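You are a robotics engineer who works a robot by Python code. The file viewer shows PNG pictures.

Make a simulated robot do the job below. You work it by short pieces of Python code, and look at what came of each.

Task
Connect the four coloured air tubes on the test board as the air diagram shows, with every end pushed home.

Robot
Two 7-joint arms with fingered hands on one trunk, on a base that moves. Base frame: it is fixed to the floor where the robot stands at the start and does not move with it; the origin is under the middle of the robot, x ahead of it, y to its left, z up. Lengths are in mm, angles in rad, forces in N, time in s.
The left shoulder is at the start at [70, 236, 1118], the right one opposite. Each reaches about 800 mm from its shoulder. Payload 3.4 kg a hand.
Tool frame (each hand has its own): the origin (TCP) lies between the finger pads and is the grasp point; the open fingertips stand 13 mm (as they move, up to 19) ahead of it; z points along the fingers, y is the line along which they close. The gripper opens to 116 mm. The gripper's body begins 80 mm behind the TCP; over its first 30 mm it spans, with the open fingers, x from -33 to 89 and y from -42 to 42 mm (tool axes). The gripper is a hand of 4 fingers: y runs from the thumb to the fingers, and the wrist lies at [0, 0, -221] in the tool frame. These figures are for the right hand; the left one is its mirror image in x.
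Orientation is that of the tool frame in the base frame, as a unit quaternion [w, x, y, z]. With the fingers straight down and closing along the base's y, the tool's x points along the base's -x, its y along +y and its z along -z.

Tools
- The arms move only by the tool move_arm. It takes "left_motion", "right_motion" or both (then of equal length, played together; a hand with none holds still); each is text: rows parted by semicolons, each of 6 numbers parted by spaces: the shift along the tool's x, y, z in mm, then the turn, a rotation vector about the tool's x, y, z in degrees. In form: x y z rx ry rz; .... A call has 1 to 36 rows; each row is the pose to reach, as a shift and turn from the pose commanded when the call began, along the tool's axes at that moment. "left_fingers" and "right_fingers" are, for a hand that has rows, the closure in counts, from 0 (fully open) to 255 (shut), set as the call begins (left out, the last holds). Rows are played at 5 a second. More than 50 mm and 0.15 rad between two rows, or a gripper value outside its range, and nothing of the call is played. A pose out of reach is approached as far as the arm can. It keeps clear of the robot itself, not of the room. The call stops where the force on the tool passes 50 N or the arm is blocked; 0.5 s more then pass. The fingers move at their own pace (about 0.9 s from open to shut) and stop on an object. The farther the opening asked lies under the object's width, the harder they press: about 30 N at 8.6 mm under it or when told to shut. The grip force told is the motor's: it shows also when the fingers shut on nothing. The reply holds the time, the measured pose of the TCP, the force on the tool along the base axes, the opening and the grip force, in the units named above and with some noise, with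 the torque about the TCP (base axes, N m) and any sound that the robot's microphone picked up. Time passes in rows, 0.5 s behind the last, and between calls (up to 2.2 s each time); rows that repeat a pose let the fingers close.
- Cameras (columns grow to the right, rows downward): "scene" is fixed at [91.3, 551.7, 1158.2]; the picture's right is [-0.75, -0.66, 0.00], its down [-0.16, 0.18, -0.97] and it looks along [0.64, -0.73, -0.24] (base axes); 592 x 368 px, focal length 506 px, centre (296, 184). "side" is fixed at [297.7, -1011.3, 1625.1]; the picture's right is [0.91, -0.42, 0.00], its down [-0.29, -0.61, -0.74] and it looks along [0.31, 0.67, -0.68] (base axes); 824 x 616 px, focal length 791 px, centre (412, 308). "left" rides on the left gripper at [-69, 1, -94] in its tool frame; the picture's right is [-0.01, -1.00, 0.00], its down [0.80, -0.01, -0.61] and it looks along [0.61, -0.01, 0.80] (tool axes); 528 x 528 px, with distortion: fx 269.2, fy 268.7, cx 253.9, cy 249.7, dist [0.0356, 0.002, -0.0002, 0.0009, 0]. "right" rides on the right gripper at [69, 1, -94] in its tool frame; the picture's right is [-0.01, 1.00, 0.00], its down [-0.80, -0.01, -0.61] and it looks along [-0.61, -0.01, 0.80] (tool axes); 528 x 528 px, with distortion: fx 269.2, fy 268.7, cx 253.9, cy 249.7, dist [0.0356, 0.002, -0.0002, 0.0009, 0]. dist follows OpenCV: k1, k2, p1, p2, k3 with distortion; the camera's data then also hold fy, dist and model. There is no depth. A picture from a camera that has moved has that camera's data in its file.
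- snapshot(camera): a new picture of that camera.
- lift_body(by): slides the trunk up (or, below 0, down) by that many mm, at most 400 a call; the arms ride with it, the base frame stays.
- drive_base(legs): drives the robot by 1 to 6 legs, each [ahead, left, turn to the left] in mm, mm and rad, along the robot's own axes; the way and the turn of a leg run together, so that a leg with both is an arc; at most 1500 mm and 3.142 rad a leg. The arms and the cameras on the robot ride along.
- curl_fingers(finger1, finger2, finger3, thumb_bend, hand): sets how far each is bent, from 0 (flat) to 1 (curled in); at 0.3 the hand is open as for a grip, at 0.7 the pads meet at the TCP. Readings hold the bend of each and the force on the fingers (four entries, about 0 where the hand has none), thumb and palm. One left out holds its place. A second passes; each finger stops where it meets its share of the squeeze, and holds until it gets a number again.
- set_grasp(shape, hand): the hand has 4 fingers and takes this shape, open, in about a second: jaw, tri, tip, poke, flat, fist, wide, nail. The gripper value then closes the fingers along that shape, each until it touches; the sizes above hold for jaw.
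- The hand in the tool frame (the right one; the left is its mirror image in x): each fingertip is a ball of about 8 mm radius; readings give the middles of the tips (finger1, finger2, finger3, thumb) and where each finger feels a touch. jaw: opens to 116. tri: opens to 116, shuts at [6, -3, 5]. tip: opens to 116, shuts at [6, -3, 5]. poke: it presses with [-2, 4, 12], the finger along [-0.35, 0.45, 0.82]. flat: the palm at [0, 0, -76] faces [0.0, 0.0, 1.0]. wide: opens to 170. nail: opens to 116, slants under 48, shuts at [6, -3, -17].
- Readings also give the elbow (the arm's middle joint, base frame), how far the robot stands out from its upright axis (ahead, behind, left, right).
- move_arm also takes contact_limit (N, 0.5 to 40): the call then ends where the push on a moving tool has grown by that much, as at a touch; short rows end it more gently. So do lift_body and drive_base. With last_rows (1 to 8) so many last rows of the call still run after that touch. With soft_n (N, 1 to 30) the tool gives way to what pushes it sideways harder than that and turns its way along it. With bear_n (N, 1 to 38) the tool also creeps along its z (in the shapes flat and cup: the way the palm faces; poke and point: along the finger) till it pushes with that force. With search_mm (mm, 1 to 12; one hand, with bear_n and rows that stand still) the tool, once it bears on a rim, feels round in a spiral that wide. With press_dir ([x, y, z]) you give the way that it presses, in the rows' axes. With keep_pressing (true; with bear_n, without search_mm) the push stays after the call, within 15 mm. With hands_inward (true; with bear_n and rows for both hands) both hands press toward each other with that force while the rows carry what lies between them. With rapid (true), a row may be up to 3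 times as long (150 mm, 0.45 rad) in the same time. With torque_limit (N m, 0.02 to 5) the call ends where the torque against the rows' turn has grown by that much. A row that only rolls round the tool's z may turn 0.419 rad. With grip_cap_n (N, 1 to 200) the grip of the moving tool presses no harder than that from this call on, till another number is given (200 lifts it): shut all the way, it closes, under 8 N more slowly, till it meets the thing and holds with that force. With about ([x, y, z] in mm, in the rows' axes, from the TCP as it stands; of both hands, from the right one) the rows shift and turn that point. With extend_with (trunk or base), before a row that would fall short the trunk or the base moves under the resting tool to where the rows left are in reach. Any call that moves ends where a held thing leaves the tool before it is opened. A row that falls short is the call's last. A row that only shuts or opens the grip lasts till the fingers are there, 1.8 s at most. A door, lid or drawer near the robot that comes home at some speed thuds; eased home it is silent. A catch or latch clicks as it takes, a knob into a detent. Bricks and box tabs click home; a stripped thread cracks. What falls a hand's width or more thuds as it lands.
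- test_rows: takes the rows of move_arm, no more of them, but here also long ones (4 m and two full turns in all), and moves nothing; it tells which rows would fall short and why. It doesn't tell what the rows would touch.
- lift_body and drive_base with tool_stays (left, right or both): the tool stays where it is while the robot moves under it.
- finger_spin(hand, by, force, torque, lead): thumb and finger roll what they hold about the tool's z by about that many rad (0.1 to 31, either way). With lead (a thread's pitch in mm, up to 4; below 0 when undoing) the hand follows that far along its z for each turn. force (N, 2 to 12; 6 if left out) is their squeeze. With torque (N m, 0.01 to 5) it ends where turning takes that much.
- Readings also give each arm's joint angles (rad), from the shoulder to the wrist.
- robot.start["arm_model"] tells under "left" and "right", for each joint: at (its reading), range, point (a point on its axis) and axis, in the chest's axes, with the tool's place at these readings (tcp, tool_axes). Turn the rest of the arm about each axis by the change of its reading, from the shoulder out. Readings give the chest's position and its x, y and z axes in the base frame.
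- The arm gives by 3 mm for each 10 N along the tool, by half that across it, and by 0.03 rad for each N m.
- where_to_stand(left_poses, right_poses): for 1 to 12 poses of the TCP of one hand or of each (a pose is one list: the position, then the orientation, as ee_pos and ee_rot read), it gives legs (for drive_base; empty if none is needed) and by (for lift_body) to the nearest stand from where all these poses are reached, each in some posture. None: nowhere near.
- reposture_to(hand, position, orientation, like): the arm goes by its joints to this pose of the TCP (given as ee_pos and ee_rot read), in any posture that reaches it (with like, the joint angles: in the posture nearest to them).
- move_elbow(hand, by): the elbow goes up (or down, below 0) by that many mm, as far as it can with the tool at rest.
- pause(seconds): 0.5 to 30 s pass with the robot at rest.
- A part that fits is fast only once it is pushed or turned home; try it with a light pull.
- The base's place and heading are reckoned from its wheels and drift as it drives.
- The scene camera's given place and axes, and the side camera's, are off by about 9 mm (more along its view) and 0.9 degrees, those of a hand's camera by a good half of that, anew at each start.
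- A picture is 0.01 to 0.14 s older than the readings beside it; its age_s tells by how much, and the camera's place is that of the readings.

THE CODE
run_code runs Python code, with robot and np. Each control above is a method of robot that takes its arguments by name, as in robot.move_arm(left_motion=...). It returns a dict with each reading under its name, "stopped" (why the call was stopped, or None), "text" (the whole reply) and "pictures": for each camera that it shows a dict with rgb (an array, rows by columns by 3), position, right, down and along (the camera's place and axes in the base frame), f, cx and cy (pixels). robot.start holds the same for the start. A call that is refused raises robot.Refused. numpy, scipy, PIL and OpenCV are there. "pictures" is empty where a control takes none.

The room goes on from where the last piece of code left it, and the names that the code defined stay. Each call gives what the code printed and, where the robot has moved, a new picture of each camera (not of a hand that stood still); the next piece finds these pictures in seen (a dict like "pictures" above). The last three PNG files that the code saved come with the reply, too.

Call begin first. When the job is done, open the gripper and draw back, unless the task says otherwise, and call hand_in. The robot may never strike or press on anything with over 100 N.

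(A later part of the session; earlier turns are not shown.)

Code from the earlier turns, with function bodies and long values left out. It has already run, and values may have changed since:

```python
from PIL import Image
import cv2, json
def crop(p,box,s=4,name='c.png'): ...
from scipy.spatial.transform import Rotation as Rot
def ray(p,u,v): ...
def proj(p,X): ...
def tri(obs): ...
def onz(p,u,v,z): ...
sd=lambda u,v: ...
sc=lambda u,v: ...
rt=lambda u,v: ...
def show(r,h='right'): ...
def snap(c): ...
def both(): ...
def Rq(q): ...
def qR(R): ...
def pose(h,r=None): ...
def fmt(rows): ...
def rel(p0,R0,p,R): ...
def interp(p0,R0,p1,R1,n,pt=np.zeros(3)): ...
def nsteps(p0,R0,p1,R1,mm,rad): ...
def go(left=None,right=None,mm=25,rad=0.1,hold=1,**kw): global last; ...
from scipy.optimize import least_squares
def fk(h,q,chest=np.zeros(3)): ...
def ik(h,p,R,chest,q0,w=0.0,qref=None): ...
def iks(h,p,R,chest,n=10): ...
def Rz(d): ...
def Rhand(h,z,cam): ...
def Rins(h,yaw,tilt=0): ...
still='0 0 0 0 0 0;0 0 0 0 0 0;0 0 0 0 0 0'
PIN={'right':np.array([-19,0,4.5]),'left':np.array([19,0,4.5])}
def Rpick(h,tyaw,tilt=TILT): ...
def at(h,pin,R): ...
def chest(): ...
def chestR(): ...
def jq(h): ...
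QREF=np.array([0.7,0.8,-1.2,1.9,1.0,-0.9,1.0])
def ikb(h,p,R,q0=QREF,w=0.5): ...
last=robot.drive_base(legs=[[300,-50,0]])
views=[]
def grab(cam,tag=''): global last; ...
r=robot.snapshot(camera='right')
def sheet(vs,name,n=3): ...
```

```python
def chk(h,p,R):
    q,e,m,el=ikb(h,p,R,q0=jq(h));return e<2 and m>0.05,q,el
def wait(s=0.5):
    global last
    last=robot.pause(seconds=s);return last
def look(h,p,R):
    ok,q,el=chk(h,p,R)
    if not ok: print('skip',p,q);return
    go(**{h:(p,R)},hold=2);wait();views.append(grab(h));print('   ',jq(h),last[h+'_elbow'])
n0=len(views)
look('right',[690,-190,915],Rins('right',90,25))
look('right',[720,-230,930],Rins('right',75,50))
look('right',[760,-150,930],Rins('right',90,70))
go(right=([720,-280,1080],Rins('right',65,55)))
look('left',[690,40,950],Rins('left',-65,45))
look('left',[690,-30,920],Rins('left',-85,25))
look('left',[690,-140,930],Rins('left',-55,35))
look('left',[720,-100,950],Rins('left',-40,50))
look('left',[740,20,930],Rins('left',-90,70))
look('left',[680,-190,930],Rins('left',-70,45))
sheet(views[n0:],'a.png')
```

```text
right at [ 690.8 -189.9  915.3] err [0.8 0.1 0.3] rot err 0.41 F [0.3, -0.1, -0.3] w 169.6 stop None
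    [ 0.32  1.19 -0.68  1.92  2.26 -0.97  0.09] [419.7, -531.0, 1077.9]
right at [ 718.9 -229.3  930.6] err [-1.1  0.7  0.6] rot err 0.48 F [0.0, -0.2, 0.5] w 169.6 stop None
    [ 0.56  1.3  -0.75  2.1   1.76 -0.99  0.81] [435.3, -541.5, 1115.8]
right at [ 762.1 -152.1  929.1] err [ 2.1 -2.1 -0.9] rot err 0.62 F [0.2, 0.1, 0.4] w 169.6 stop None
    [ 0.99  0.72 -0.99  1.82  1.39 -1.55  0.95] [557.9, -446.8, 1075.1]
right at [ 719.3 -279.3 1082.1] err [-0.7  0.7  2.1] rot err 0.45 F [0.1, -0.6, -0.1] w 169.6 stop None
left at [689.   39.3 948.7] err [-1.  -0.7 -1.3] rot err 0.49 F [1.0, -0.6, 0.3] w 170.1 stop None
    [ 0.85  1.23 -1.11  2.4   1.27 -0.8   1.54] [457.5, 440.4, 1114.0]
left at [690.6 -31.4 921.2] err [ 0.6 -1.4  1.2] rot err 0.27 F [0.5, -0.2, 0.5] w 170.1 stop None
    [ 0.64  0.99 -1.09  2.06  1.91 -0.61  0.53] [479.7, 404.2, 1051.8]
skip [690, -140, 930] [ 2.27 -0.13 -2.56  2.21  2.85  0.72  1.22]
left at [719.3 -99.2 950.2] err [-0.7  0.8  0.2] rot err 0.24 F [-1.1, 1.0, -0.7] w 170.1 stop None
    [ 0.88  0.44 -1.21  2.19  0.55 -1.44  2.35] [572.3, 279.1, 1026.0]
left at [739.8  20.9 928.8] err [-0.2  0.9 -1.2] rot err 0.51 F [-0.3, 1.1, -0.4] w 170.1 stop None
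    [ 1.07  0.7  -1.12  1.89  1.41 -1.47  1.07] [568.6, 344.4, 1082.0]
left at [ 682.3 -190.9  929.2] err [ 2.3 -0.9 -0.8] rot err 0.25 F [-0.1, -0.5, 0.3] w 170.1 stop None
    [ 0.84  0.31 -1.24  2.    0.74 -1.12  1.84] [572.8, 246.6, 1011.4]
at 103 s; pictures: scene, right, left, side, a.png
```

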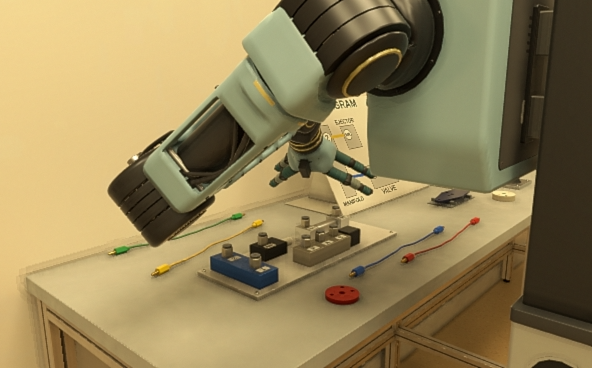

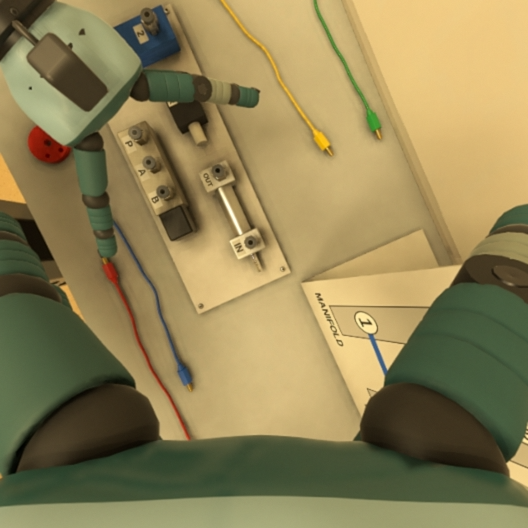

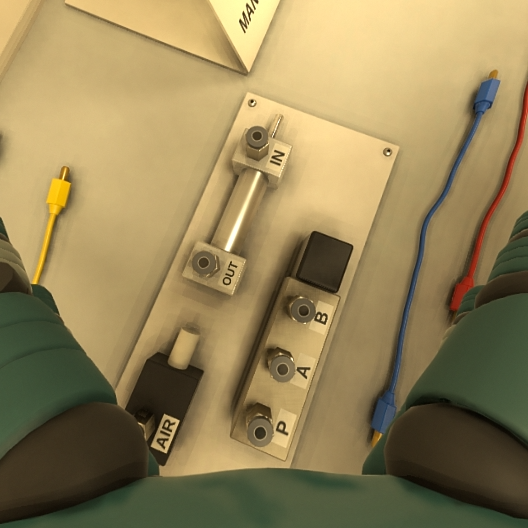

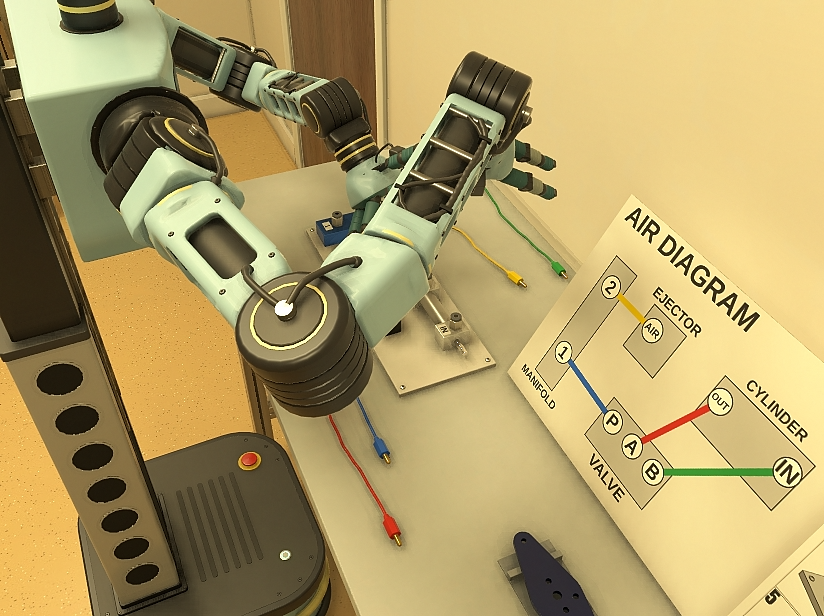

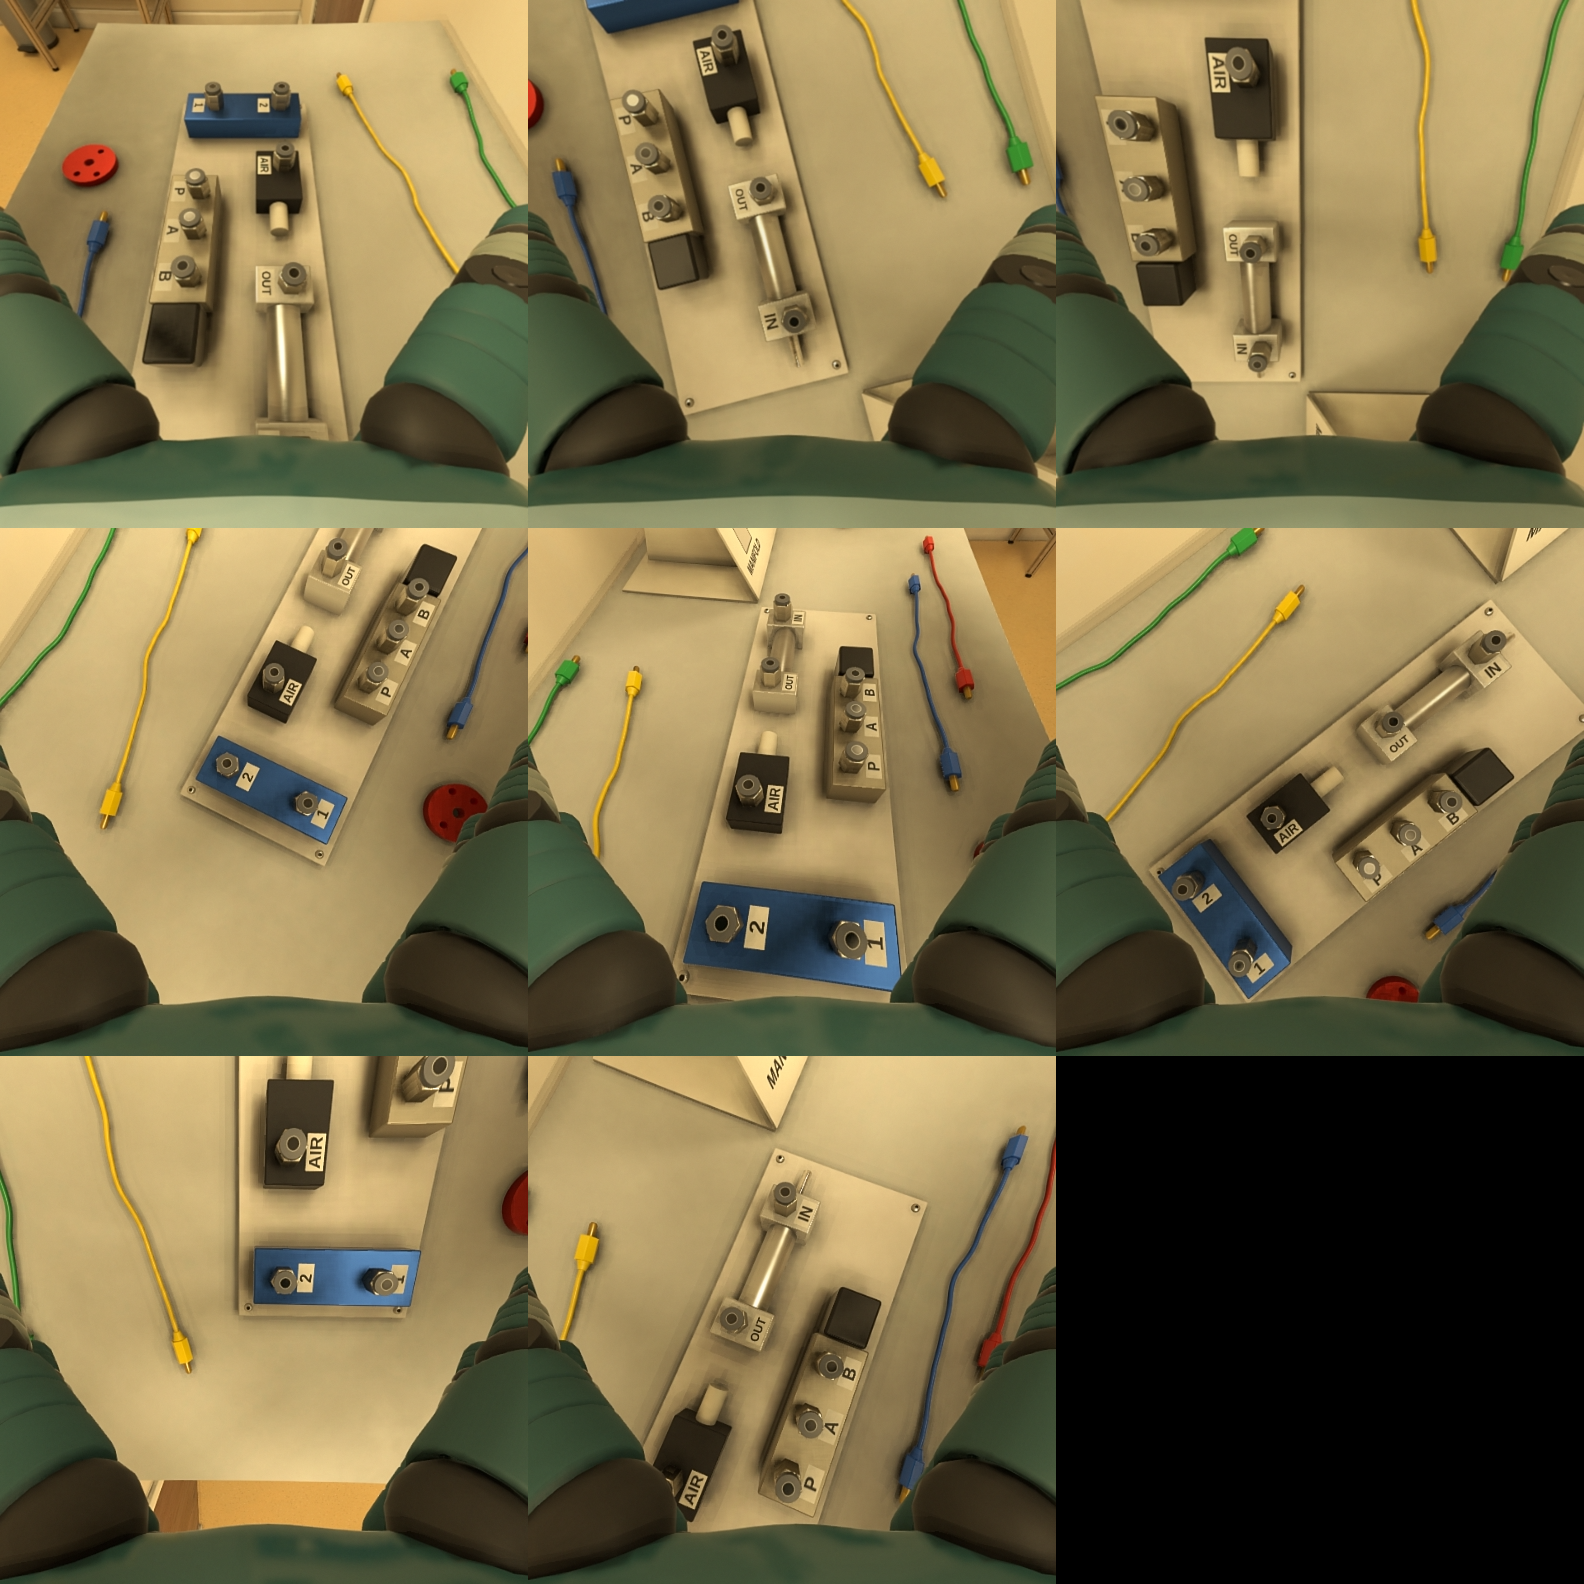

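```python
from scipy.ndimage import map_coordinates, gaussian_filter
man=[{'1':(98,88),'2':(168,53),'AIR':(213,131),'P':(154,204),'A':(175,243),'B':(197,285),'OUT':(280,246),'IN':(344,356)},
{'1':(697,190),'2':(771,167),'AIR':(804,249),'P':(729,320),'A':(744,376),'OUT':(868,405)},
{'1':(1243,240),'2':(1306,181),'AIR':(1378,255),'P':(1343,354),'A':(1380,393)},
{'1':(141,740),'2':(192,670),'AIR':(276,731),'P':(256,833),'A':(299,865),'B':(344,899),'OUT':(404,821)},
{'1':(666,739),'2':(717,670),'AIR':(802,731),'P':(781,833),'A':(824,865),'B':(869,899),'OUT':(930,821)},
{'1':(1256,685),'2':(1321,690),'AIR':(1315,763),'P':(1226,789),'A':(1216,834),'B':(1204,886),'OUT':(1302,903)},
{'1':(212,89),'2':(281,89),'AIR':(285,150),'P':(195,177),'A':(189,218),'B':(183,268),'OUT':(294,272)},
{'AIR':(722,36),'P':(634,101),'A':(646,154),'B':(658,207),'OUT':(760,187),'IN':(794,321)},
{'AIR':(1239,63),'P':(1121,123),'A':(1135,189),'B':(1147,243),'OUT':(1250,253),'IN':(1257,363)},
{'OUT':(337,549),'B':(418,587),'A':(398,629),'P':(378,672),'AIR':(273,674),'2':(226,764),'1':(307,803)},
{'IN':(782,600),'OUT':(769,664),'B':(854,676),'A':(855,710),'P':(856,752),'AIR':(748,786),'2':(720,923),'1':(852,941)},
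{'IN':(1496,640),'OUT':(1393,721),'B':(1451,802),'A':(1409,835),'P':(1369,868),'AIR':(1271,818),'2':(1182,888),'1':(1239,966)},
{'P':(440,1066),'AIR':(293,1143),'2':(285,1283),'1':(386,1284)},
{'IN':(785,1192),'OUT':(731,1319),'B':(831,1366),'A':(811,1425),'P':(788,1489)}]
man=[{k:np.array([v[0]%528,v[1]%528],float) for k,v in m.items()} for m in man]
names=['1','2','AIR','P','A','B','OUT','IN']
def camR(p): return np.stack([p['right'],p['down'],p['along']],1)
for v in views:
    p,R=v['pose'][v['cam']];print(v['cam'],R.T@(v['position']-p),R.T@v['along'],end=' | ')
CAL={'left':np.zeros(6),'right':np.zeros(6)}
def cor(p,c=None):
    if c is None: c=CAL.get(p['cam'])
    if c is None: return p
    R=camR(p);q=dict(p);q['position']=p['position']+R@c[:3];R2=R@Rot.from_rotvec(np.radians(c[3:6])).as_matrix()
    q['right'],q['down'],q['along']=R2.T;return q
PORT={k:tri([(v,*m[k]) for v,m in zip(views,man) if k in m])[0] for k in names}
def ba(obs):
    def f(x):
        c={'left':x[:6],'right':x[6:12]};X=x[12:].reshape(-1,3);res=[]
        for v,m in zip(views,obs):
            q=cor(v,c[v['cam']]);ks=list(m);res.append((proj(q,[X[names.index(k)] for k in ks])-np.array([m[k] for k in ks])).ravel())
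        return np.r_[np.concatenate(res),x[:3]/6,x[6:9]/6,x[3:6]/1,x[9:12]/1]
    s=least_squares(f,np.r_[CAL['left'],CAL['right'],np.concatenate([PORT[k] for k in names])],loss='soft_l1')
    CAL['left'],CAL['right']=s.x[:6],s.x[6:12]
    for i,k in enumerate(names):PORT[k]=s.x[12+3*i:15+3*i]
    print('\nrms',np.sqrt(np.mean(s.fun**2)),CAL);print(PORT)
    print('sd',np.sqrt(np.diag(np.linalg.inv(s.jac.T@s.jac)))[:15])
ba(man)
ims=[]
for i,k in [(10,'2'),(10,'1'),(12,'AIR'),(13,'A')]:
    u,v=man[i][k].astype(int);ims.append(cv2.resize(views[i]['rgb'][v-30:v+30,u-30:u+30],(360,360),interpolation=cv2.INTER_CUBIC))
ims2=[cv2.resize(views[i]['rgb'][v-30:v+30,u-30:u+30],(360,360),interpolation=cv2.INTER_CUBIC) for i,u,v in [(9,110,275),(13,60,190),(7,403,172),(12,182,294)]]
Image.fromarray(np.vstack([np.hstack(ims),np.hstack(ims2)])).save('a.png')
```

```text
right [ 70.26   1.46 -96.93] [-0.61 -0.01  0.79] | right [ 70.58  -0.21 -93.12] [-0.6  -0.01  0.8 ] | right [ 70.87   0.95 -93.33] [-0.61 -0.01  0.79] | right [ 72.32   2.13 -94.61] [-0.61 -0.    0.79] | right [ 69.52   0.58 -94.8 ] [-0.6 -0.   0.8] | right [ 71.29   2.46 -93.14] [-0.61 -0.01  0.79] | right [ 69.81   1.29 -94.04] [-0.61 -0.01  0.8 ] | right [ 71.3    1.24 -94.38] [-0.61 -0.    0.79] | right [ 72.43   0.99 -95.74] [-0.61 -0.01  0.8 ] | left [-71.22  -0.27 -93.77] [ 0.61 -0.    0.8 ] | left [-69.    -0.12 -95.26] [ 0.61 -0.    0.79] | left [-69.59   0.32 -92.51] [ 0.61 -0.    0.8 ] | left [-70.54   1.17 -94.62] [ 0.61 -0.01  0.8 ] | left [-68.53  -0.49 -93.88] [ 0.6 -0.   0.8] | 
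rms 1.0135932394532108 {'left': array([-0.72,  1.13,  4.82,  0.19, -0.4 ,  0.31]), 'right': array([-1.59, -0.76, -1.32, -0.01, -0.05,  0.44])}
{'1': array([649.27,  29.98, 850.21]), '2': array([720.21,  28.44, 850.2 ]), 'AIR': array([718.17, -56.66, 849.06]), 'P': array([641.81, -90.04, 853.76]), 'A': array([ 640.94, -130.22,  853.4 ]), 'B': array([ 640.36, -170.76,  853.5 ]), 'OUT': array([ 715.26, -176.66,  854.1 ]), 'IN': array([ 712.93, -277.93,  852.7 ])}
sd [1.08 1.14 0.61 0.27 0.28 0.12 1.16 1.02 0.6  0.26 0.27 0.12 0.52 0.53 0.98]
at 103 s; pictures: a.png
```

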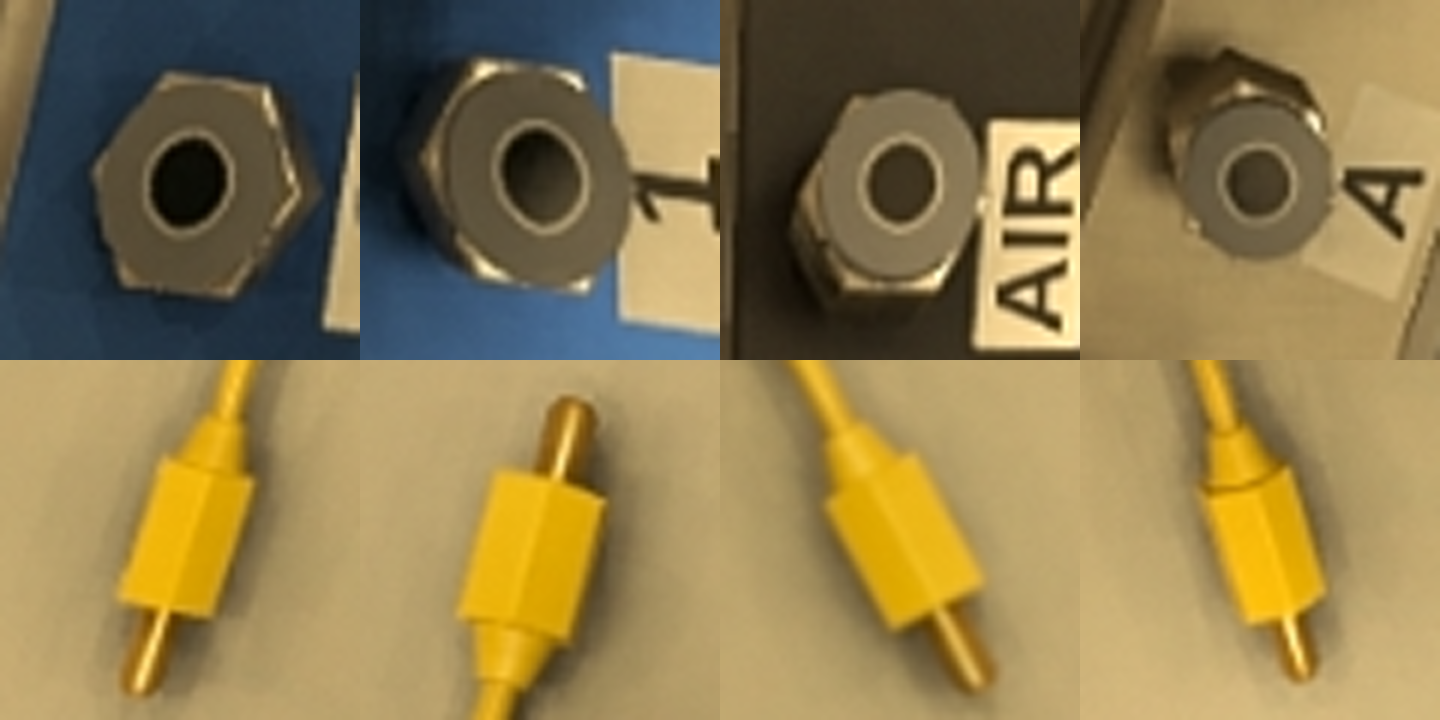

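```python
from scipy.optimize import minimize
def fitport(v,X0,rad=2.5):
    q=cor(v) if v.get('cam') in CAL else v
    g=v['rgb'].astype(float).mean(2)
    th=np.linspace(0,2*np.pi,32,endpoint=False);rr=np.linspace(2.0,5.8,12)
    ring=np.stack([np.outer(rr,np.cos(th)),np.outer(rr,np.sin(th)),np.zeros((12,32))],-1).reshape(-1,3)
    base=proj(q,X0+ring);c0=proj(q,X0)
    def cost(d):
        uv=base+d;a=map_coordinates(g,[uv[:,1],uv[:,0]],order=1,mode='nearest').reshape(12,32)
        return (a.var(1).mean()+4)/(a.mean(1).var()+4)
    gr=np.arange(-rad,rad+.01,0.75)
    best=min(((cost(np.array([a,b])),a,b) for a in gr for b in gr))
    s=minimize(cost,np.array(best[1:])+1e-3,method='Nelder-Mead',options={'xatol':.02,'initial_simplex':np.array(best[1:])+np.array([[0,0],[.5,0],[0,.5]])})
    return c0+s.x,s.fun
obs=[]
for v,m in zip(views,man):
    o={}
    for k in m:
        uv,c=fitport(v,onz(cor(v),*m[k],PORT[k][2]))
        if np.linalg.norm(uv-m[k])<2.2 and c<1.0:o[k]=uv
    obs.append(o)
print([len(o) for o in obs]);print('mean diff',np.mean([o[k]-m[k] for o,m in zip(obs,man) for k in o],0))
ba(obs)
for v,o in zip(views,obs):
    e=np.array([proj(cor(v),PORT[k])-o[k] for k in o]);print(v['cam'],e.mean(0),e.std(0))
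for i in range(4):
    p=grab('left');print(p['position'],p['along'],p['age_s'],wait()['left_ee_pos'])
```

```text
[6, 4, 5, 6, 6, 7, 1, 5, 5, 5, 4, 8, 4, 5]
mean diff [-0.14 -0.36]

rms 0.7429096783768215 {'left': array([-1.18,  0.05,  2.82, -0.12, -0.26,  0.4 ]), 'right': array([-0.72, -1.32, -2.69, -0.17, -0.24,  0.4 ])}
{'1': array([649.64,  30.17, 853.4 ]), '2': array([720.08,  28.63, 853.1 ]), 'AIR': array([718.1 , -56.79, 851.99]), 'P': array([642.09, -90.23, 856.73]), 'A': array([ 641.03, -130.19,  856.43]), 'B': array([ 640.23, -170.28,  856.71]), 'OUT': array([ 715.2 , -177.07,  856.03]), 'IN': array([ 712.87, -277.57,  855.48])}
sd [0.99 1.11 0.59 0.27 0.26 0.11 1.25 1.05 0.58 0.27 0.29 0.12 0.62 0.53 1.29]
right [ 0.76 -0.76] [0.4  0.54]
right [2.93 0.58] [0.34 0.21]
right [0.16 0.82] [0.24 0.39]
right [-1.56  0.21] [0.1  0.07]
right [-0.22 -0.71] [0.12 0.25]
right [-0.14 -0.05] [0.27 0.33]
right [-0.12  0.06] [0. 0.]
right [0.44 0.2 ] [0.17 0.03]
right [-0.5  -0.34] [0.19 0.54]
left [-0.52  0.15] [0.36 0.49]
left [ 0.07 -0.47] [0.13 0.2 ]
left [0.   0.38] [0.24 0.21]
left [-0.   -0.14] [0.2  0.44]
left [ 0.35 -0.18] [0.18 0.08]
[ 676.  -174.4 1043.9] [ 0.04 -0.13 -0.99] 0.027 [682.3, -190.8, 929.1]
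[ 676.  -174.5 1043.9] [ 0.04 -0.13 -0.99] 0.035 [682.3, -190.8, 929.1]
[ 676.  -174.5 1043.9] [ 0.04 -0.13 -0.99] 0.043 [682.3, -190.8, 929.1]
[ 675.9 -174.5 1043.9] [ 0.04 -0.13 -0.99] 0.051 [682.3, -190.8, 929.1]
at 105 s; pictures: scene, side
```

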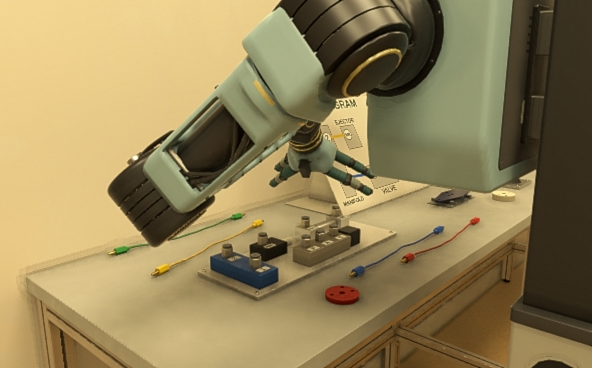

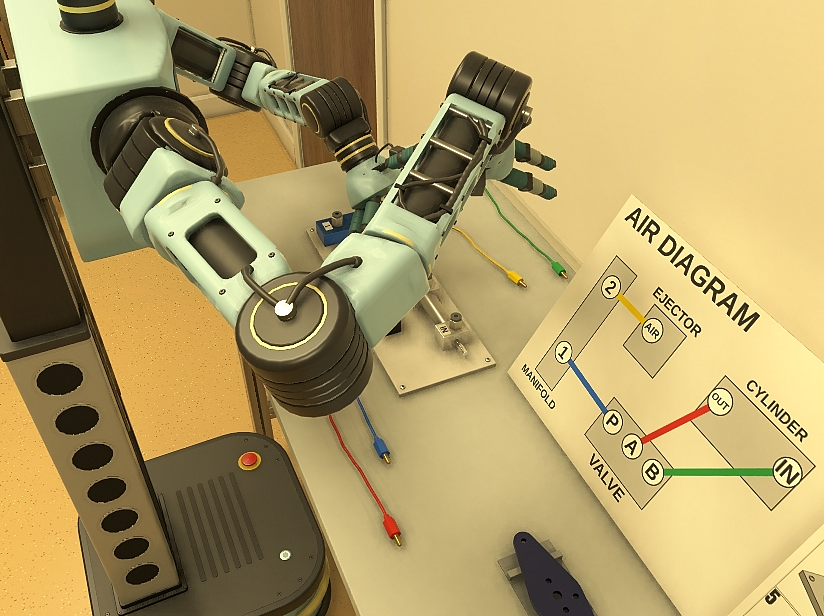

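```python
MT={}
for h in ('left','right'):
    vs=[v for v in views if v['cam']==h]
    t=np.mean([v['pose'][h][1].T@(v['position']-v['pose'][h][0]) for v in vs],0)
    Rs=Rot.from_matrix([v['pose'][h][1].T@camR(v) for v in vs]);MT[h]=(t,Rs.mean().as_matrix())
    print(h,t,np.degrees((Rs.mean().inv()*Rs).as_rotvec()).std(0))
views_cam=views
def viaee(v):
    h=v['cam'];p,R=v['pose'][h];q=dict(v);q['position']=p+R@MT[h][0];q['right'],q['down'],q['along']=(R@MT[h][1]).T;return q
keep=(dict(CAL),dict(PORT))
views=[viaee(v) for v in views_cam];ba(obs)
for v,o in zip(views,obs):
    e=np.array([proj(cor(v),PORT[k])-o[k] for k in o]);print(v['cam'],e.mean(0),e.std(0))
views=views_cam;CAL.update(keep[0]);PORT.update(keep[1])
print(robot.snapshot(camera='left')['text'])
```

```text
left [-69.78   0.12 -94.01] [0.06 0.07 0.08]
right [ 70.93   1.21 -94.46] [0.09 0.1  0.13]

rms 0.7518638412099194 {'left': array([-2.48,  0.96,  2.35,  0.53,  0.05,  0.02]), 'right': array([-0.98, -0.99, -4.01, -0.12,  0.18,  0.05])}
{'1': array([650.15,  28.23, 854.82]), '2': array([720.04,  27.13, 855.27]), 'AIR': array([718.68, -58.  , 853.97]), 'P': array([642.8 , -91.85, 857.37]), 'A': array([ 642.14, -131.62,  857.67]), 'B': array([ 641.42, -171.41,  858.22]), 'OUT': array([ 716.35, -177.91,  858.6 ]), 'IN': array([ 714.37, -277.24,  858.89])}
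sd [1.08 1.13 0.63 0.27 0.28 0.12 1.34 1.15 0.65 0.29 0.32 0.13 0.69 0.65 1.5 ]
right [0.36 1.22] [0.41 0.36]
right [ 0.39 -0.9 ] [0.13 0.44]
right [-0.48  0.45] [0.23 0.2 ]
right [ 0.76 -0.75] [0.35 0.33]
right [-0.4  0.3] [0.51 0.3 ]
right [-0.09 -0.42] [0.36 0.17]
right [-0.61  0.  ] [0. 0.]
right [ 1.03 -0.01] [0.17 0.15]
right [-2.43  0.27] [0.27 0.58]
left [ 0.4  -0.86] [0.06 0.53]
left [-0.16  0.96] [0.33 0.42]
left [-0.03 -0.13] [0.2  0.44]
left [-0.04  0.01] [0.36 0.4 ]
left [-0.12  0.1 ] [0.25 0.33]
taken
at 105 s; pictures: none, as the robot has not moved
```

```python
Rm={h:MT[h][1] for h in MT}
MT={'right':(np.array([70.2,1.,-94.3]),Rm['right']),'left':(np.array([-69.7,0.6,-94.2]),Rm['left'])}
def avg(v):
    if v['cam'] not in MT or v.get('avg'): return v
    e=viaee(v);q=dict(v);q['position']=(v['position']+e['position'])/2
    q['right'],q['down'],q['along']=Rot.from_matrix([camR(v),camR(e)]).mean().as_matrix().T;q['avg']=True;return q
views=[avg(v) for v in views_cam]
def nud(v,d):
    q=dict(v);q['position']=v['position']+d[:3];q['right'],q['down'],q['along']=(Rot.from_rotvec(np.radians(d[3:6])).as_matrix()@camR(v)).T;return q
obs2=[{k:(o[k] if k in o else m[k]+[-.14,-.36]) for k in m} for o,m in zip(obs,man)]
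wts=[np.array([1/0.2 if k in o else 1/0.6 for k in m]) for o,m in zip(obs,man)]
def f(x):
    c={'left':x[:6],'right':x[6:12]};X=x[12:36].reshape(-1,3);D=x[36:].reshape(-1,6);res=[]
    for v,m,d,w in zip(views,obs2,D,wts):
        q=cor(nud(v,d),c[v['cam']]);ks=list(m);res.append(((proj(q,[X[names.index(k)] for k in ks])-np.array([m[k] for k in ks]))*w[:,None]).ravel())
    return np.r_[np.concatenate(res),x[:3]/3,x[6:9]/3,x[3:6]/.4,x[9:12]/.4,(D[:,:3]/.6).ravel(),(D[:,3:]/.08).ravel()]
s=least_squares(f,np.r_[CAL['left'],CAL['right'],np.concatenate([PORT[k] for k in names]),np.zeros(6*len(views))],loss='soft_l1')
CAL['left'],CAL['right']=s.x[:6],s.x[6:12]
for i,k in enumerate(names):PORT[k]=s.x[12+3*i:15+3*i]
print(np.sqrt(np.mean(s.fun**2)),CAL,PORT);print('sd',np.sqrt(np.diag(np.linalg.inv(s.jac.T@s.jac)))[:15])
V=[cor(nud(v,d)) for v,d in zip(views,s.x[36:].reshape(-1,6))]
def ortho(q,c,z,half=40,s=8,yaw=0):
    n=int(2*half*s);a=(np.arange(n)-n/2+.5)/s
    U,W=np.meshgrid(a,a);X=np.stack([-W,-U,0*U],-1).reshape(-1,3)@Rz(yaw).T+np.array([c[0],c[1],z])
    uv=proj(q,X).astype(np.float32).reshape(n,n,2)
    im=cv2.remap(q['rgb'],uv[...,0],uv[...,1],cv2.INTER_CUBIC)
    for k in range(-int(half//10),int(half//10)+1):
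        i=int(n/2+k*10*s);col=(255,0,0) if k==0 else (90,90,255)
        for j in range(0,n,8):
            if 0<=i<n: im[i,j]=col;im[j,i]=col
    return im
yl=tri([(V[9],110,274),(V[12],182,294),(V[3],195,51),(V[2],261,80),(V[1],294,114)]);print('yl',yl)
yr=tri([(V[13],59,191),(V[7],403,172),(V[8],372,248),(V[0],408,188),(V[3],481,165),(V[11],233,75)]);print('yr',yr)
gr=tri([(V[7],491,159),(V[0],478,158),(V[11],189,13),(V[10],39,141)]);print('gr',gr)
gl=tri([(V[1],405,79),(V[5],451,146),(V[6],460,82)]);print('gl',gl)
print('board corners',tri([(V[13],248,92),(V[7],320,373),(V[8],246,381),(V[11],435,72)]))
print('table corner',tri([(V[5],457,67),(V[6],456,26)]))
Image.fromarray(np.vstack([np.hstack([ortho(V[i],yl[0],yl[0][2],30,8) for i in (9,12,3)]),np.hstack([ortho(V[i],yr[0],yr[0][2],30,8) for i in (13,7,8)])])).save('a.png')
```

```text
0.9794632317811405 {'left': array([-1.52,  0.39,  2.32,  0.26, -0.15,  0.16]), 'right': array([-0.86, -1.26, -4.11, -0.07,  0.05,  0.13])} {'1': array([649.79,  29.11, 854.1 ]), '2': array([720.07,  27.82, 854.53]), 'AIR': array([718.47, -57.39, 853.69]), 'P': array([642.72, -91.03, 857.56]), 'A': array([ 642.01, -130.97,  857.67]), 'B': array([ 641.29, -170.9 ,  857.75]), 'OUT': array([ 716.08, -177.37,  857.9 ]), 'IN': array([ 714.17, -277.42,  857.44])}
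sd [0.72 0.74 0.89 0.14 0.12 0.15 0.75 0.71 0.89 0.14 0.11 0.15 0.72 0.65 1.05]
yl (array([808.79, 101.38, 809.39]), array([0.37, 0.15, 0.43, 0.46, 0.73]))
yr (array([ 866.21, -191.  ,  812.1 ]), array([1.57, 0.82, 1.33, 2.19, 1.53, 1.92]))
gr (array([ 941.76, -199.75,  810.53]), array([1.48, 1.27, 1.13, 1.08]))
gl (array([950.2 ,  99.05, 810.45]), array([0.58, 2.36, 1.81]))
board corners (array([ 747.74, -345.38,  804.72]), array([0.18, 0.6 , 1.63, 1.37]))
table corner (array([1001.17,  261.7 ,  796.87]), array([8.1, 8.1]))
at 105 s; pictures: a.png
```

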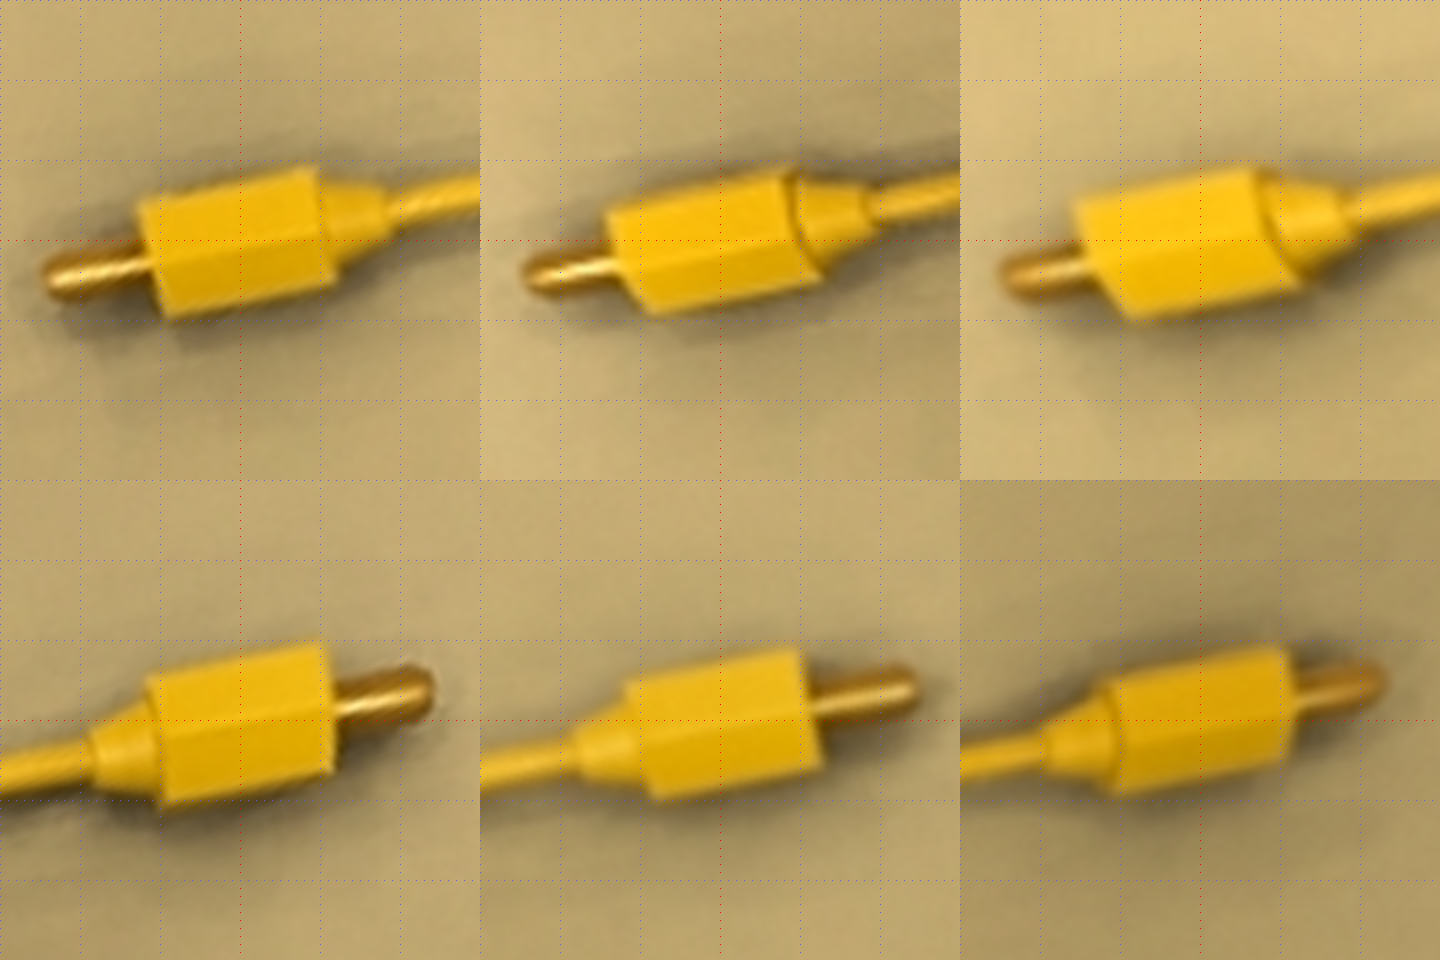

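```python
def prep(h,b=0.58):
    global last
    robot.set_grasp(shape='nail',hand=h)
    robot.move_arm(**{h+'_motion':still,h+'_fingers':200})
    for i in range(2): last=robot.curl_fingers(finger2=b,finger3=b,hand=h)
    print(h,last[h+'_fingertips'])
def cam(h):
    wait();v=grab(h);return cor(viaee(v))
def mark(q,Xs,box=None,s=2,col=(255,0,255)):
    im=q['rgb'];b=box or (0,0,im.shape[1],im.shape[0])
    im=cv2.resize(im[b[1]:b[3],b[0]:b[2]],None,fx=s,fy=s,interpolation=cv2.INTER_CUBIC)
    for X in Xs:
        u,v=proj(q,X);cv2.drawMarker(im,(int((u-b[0]+.5)*s),int((v-b[1]+.5)*s)),col,cv2.MARKER_CROSS,12,1)
    return im
def tipsW(h,q=None):
    p,R=(q['pose'][h] if q else pose(h));return p+np.array(q['tips'][h] if q else last[h+'_fingertips'])@R.T
def test(h,p,R):
    p0,R0=pose(h);n=min(36,nsteps(p0,R0,np.array(p,float),R,25,.1))
    return robot.test_rows(**{h+'_motion':fmt([rel(p0,R0,*x) for x in interp(p0,R0,np.array(p,float),R,n)])})['text']
go(left=([760,90,960],Rins('left',-80,70)),right=([700,-330,1080],Rins('right',65,55)))
prep('left');prep('right')
YL=np.array([808.8,101.3,808]);YR=np.array([866.2,-191,808])
tg=at('left',YL+[0,0,45],Rpick('left',101))
print(test('left',*tg));print(chk('left',*tg))
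```

```text
left at [759.4  88.9 959.9] err [-0.6 -1.1 -0.1] rot err 0.40 F [0.0, 0.4, -0.8] w 170.1 stop None
right at [ 700.  -328.3 1079.5] err [ 0.   1.7 -0.5] rot err 0.12 F [0.8, -0.1, 0.1] w 169.6 stop None
left [[-19.8, 19.9, -17.7], [18.9, 26.6, 4.4], [18.6, -25.7, 4.1], [-19.0, -20.3, -16.8]]
right [[18.9, 20.8, -16.6], [-18.5, 25.9, 3.6], [-18.1, -27.1, 5.2], [19.0, -21.3, -16.7]]
every row is in reach
left fingertips at the last pose, as now bent (base frame): [[836.0, 64.0, 854.0], [835.0, 108.0, 854.0], [783.0, 98.0, 854.0], [797.0, 57.0, 854.0]]
(np.True_, array([ 1.2 ,  0.13, -1.42,  1.04,  0.97, -1.9 ,  1.06]), array([ 623.  ,  198.63, 1085.22]))
at 120 s; pictures: scene, right, left, side
```

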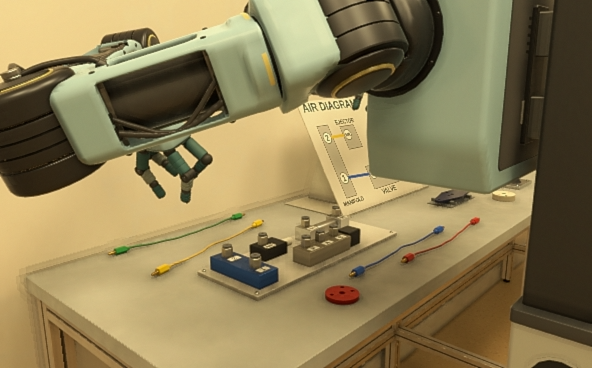

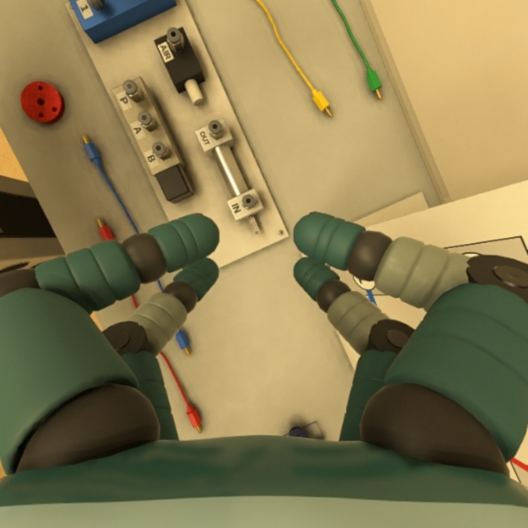

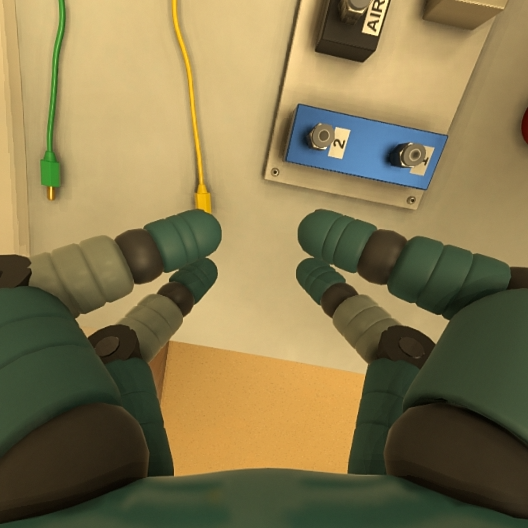

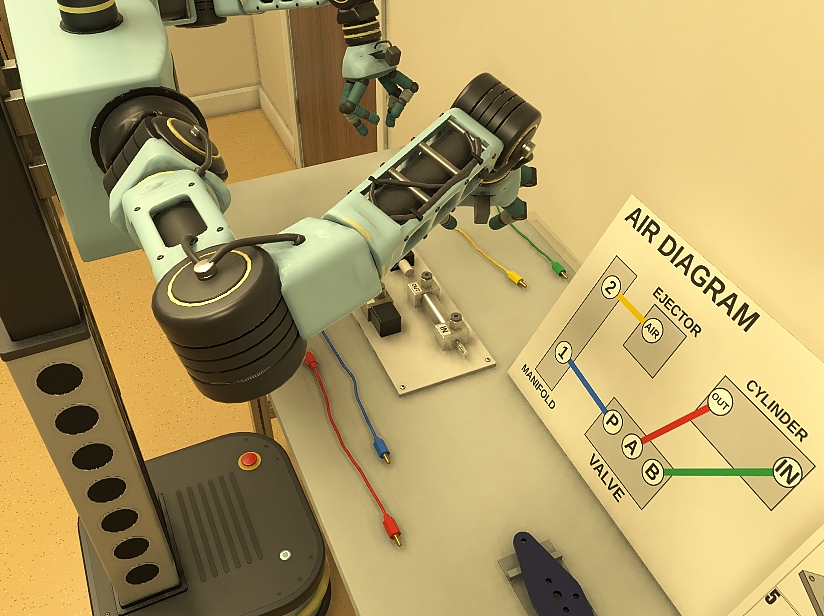

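```python
go(left=tg,hold=2);print(jq('left'),last['left_elbow'])
q=cam('left')
t=Rz(101)@[1,0,0]
Image.fromarray(mark(q,list(tipsW('left',q))+[YL,YL+25*t],s=2)).save('a.png')
```

```text
left at [811.3  85.3 847.7] err [-1.1   2.54 -0.35] rot err 0.50 F [0.3, 0.2, -0.5] w 25.8 stop None
[ 1.24  0.16 -1.5   1.08  1.05 -1.87  1.1 ] [626.0, 205.5, 1095.1]
at 123 s; pictures: scene, left, side, a.png
```

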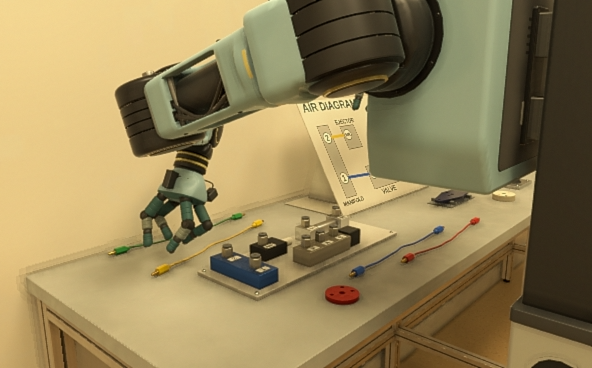

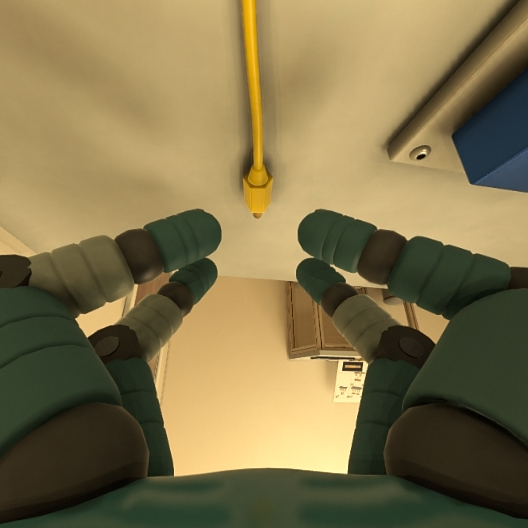

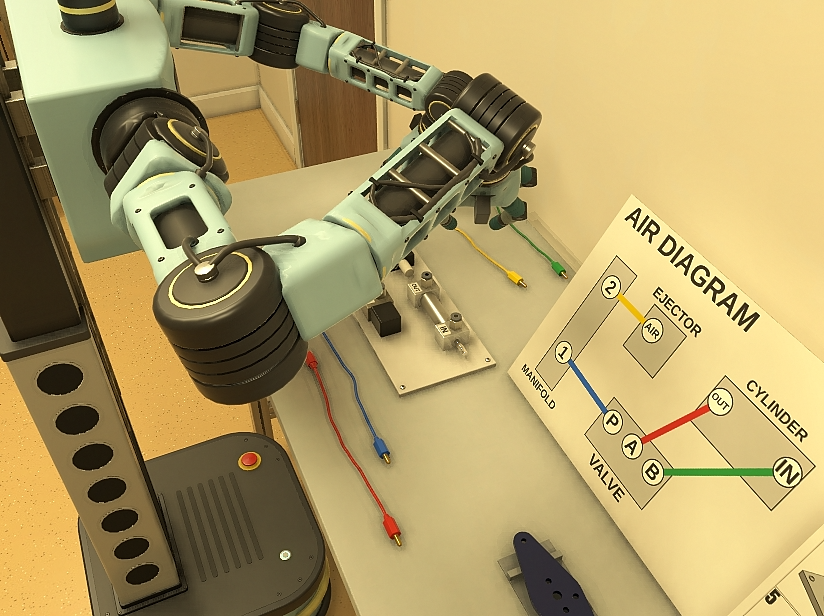

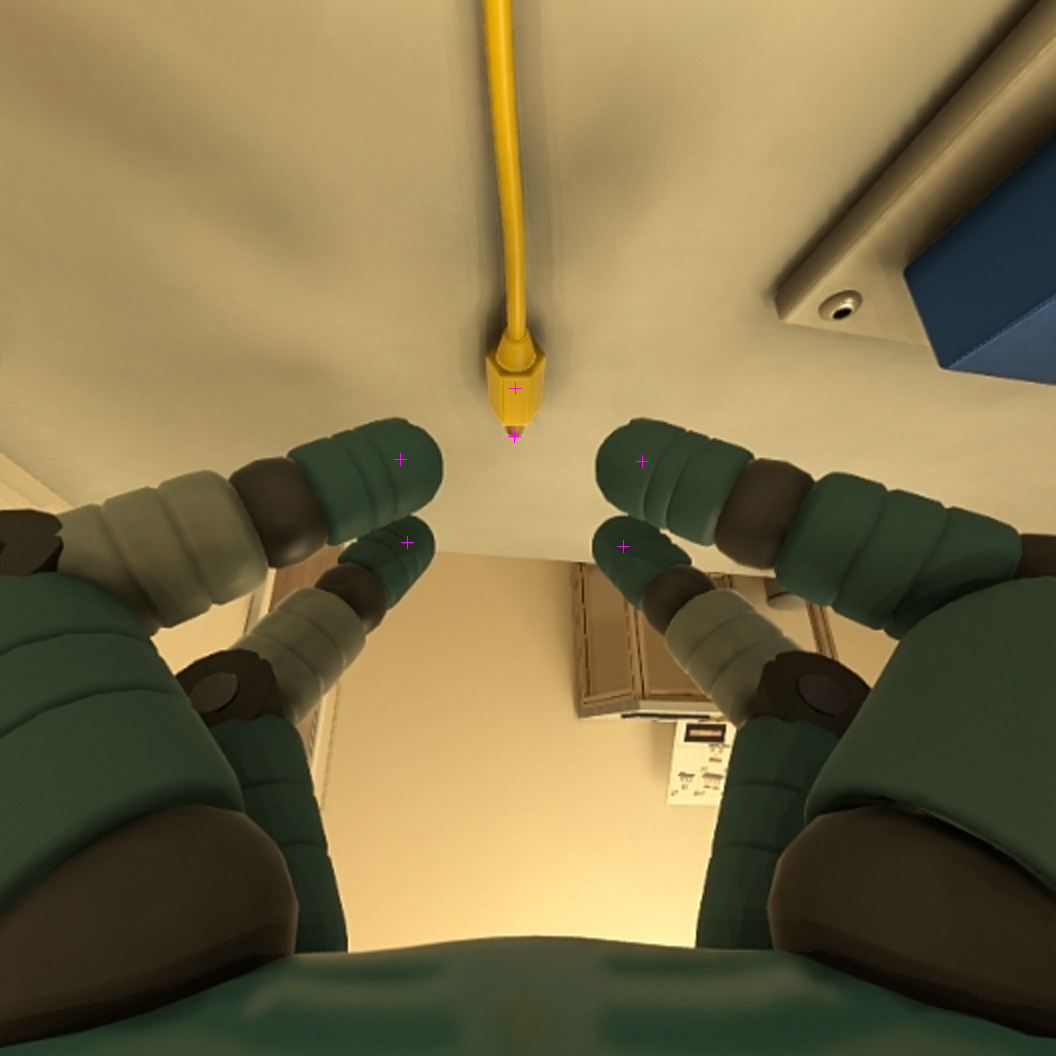

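```python
def pin(h):
    p,R=pose(h);return p+R@PIN[h]
def shift(h,d,n=None,hold=1,**kw):
    global last
    p0,R0=pose(h);d=np.array(d,float);n=n or max(1,int(np.ceil(np.linalg.norm(d)/15)))
    rows=[np.r_[R0.T@d*(i+1)/n,0,0,0] for i in range(n)];rows+=[rows[-1]]*hold
    last=robot.move_arm(**{h+'_motion':fmt(rows)},**kw)
    print(h,'pin',pin(h),'F',last[h+'_contact_force'],'M',last[h+'_moment'],'w',last[h+'_gripper_width'],'fing',last[h+'_finger forces'],'stop',last['stopped'])
    return last
go(left=at('left',YL+[0,0,10],Rpick('left',101)),mm=12);print(pin('left'))
q1=cam('left')
shift('left',[0,0,-16],n=16,contact_limit=2.5)
print(last['text'][:700]);print(tipsW('left'))
q=cam('left')
Image.fromarray(np.hstack([mark(x,list(tipsW('left',x))+[YL,YL+25*t],(160,170,360,340),s=4) for x in (q1,q)])).save('a.png')
```

```text
left at [811.7  82.8 814.2] err [-0.7   0.04  1.15] rot err 0.31 F [-0.1, -0.4, -0.4] w 25.8 stop None
[808.14 101.34 819.19]
left pin [809.59 100.34 811.91] F [0.1, -0.5, 1.8] M [0.04, -0.03, 0.02] w 25.8 fing [0.0, 1.6, 0.1, 0.0, 0.1, 0.0] stop stopped in row 12 (left hand): the force on the tool changed by as much as was asked; the commanded pose now lies on the row's line, as far along as the tool got
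time_s: 127.7
left_ee_pos: [813.1, 81.8, 806.9]
left_ee_rot: [-0.188, 0.619, 0.747, 0.155]
left_contact_force: [0.1, -0.5, 1.8]
left_moment: [0.04, -0.03, 0.02]
left_gripper_width: 25.8
left_finger_force: 1.0
left_shape: fingers
left_bend: [0.66, 0.57, 0.56, 0.48]
left_finger forces: [0.0, 1.6, 0.1, 0.0, 0.1, 0.0]
left_fingertips: [[-19.8, 19.9, -17.7], [18.2, 26.1, 4.7], [18.2, -28.7, 5.5], [-19.0, -20.3, -16.8]]
left_touch: [-, [13.7, 28.8, 14.5], -, -]
left_joint angles: [1.18, 0.103, -1.525, 0.949, 1.011, -1.78, 1.065]
left_elbow: [620.3, 189.5, 1079.2]
right_ee_pos: [700.1, -328.6, 1079.4]
right_ee_rot: [-0.161, 0.804, 0.514, 0.253]
right_contact_force: [0.5, 0.8, 0.1]
right_moment: [0.
[[837.46  60.14 813.12]
 [835.35 104.6  811.33]
 [781.44  94.77 810.69]
 [797.75  53.77 812.75]]
at 128 s; pictures: scene, left, side, a.png
```

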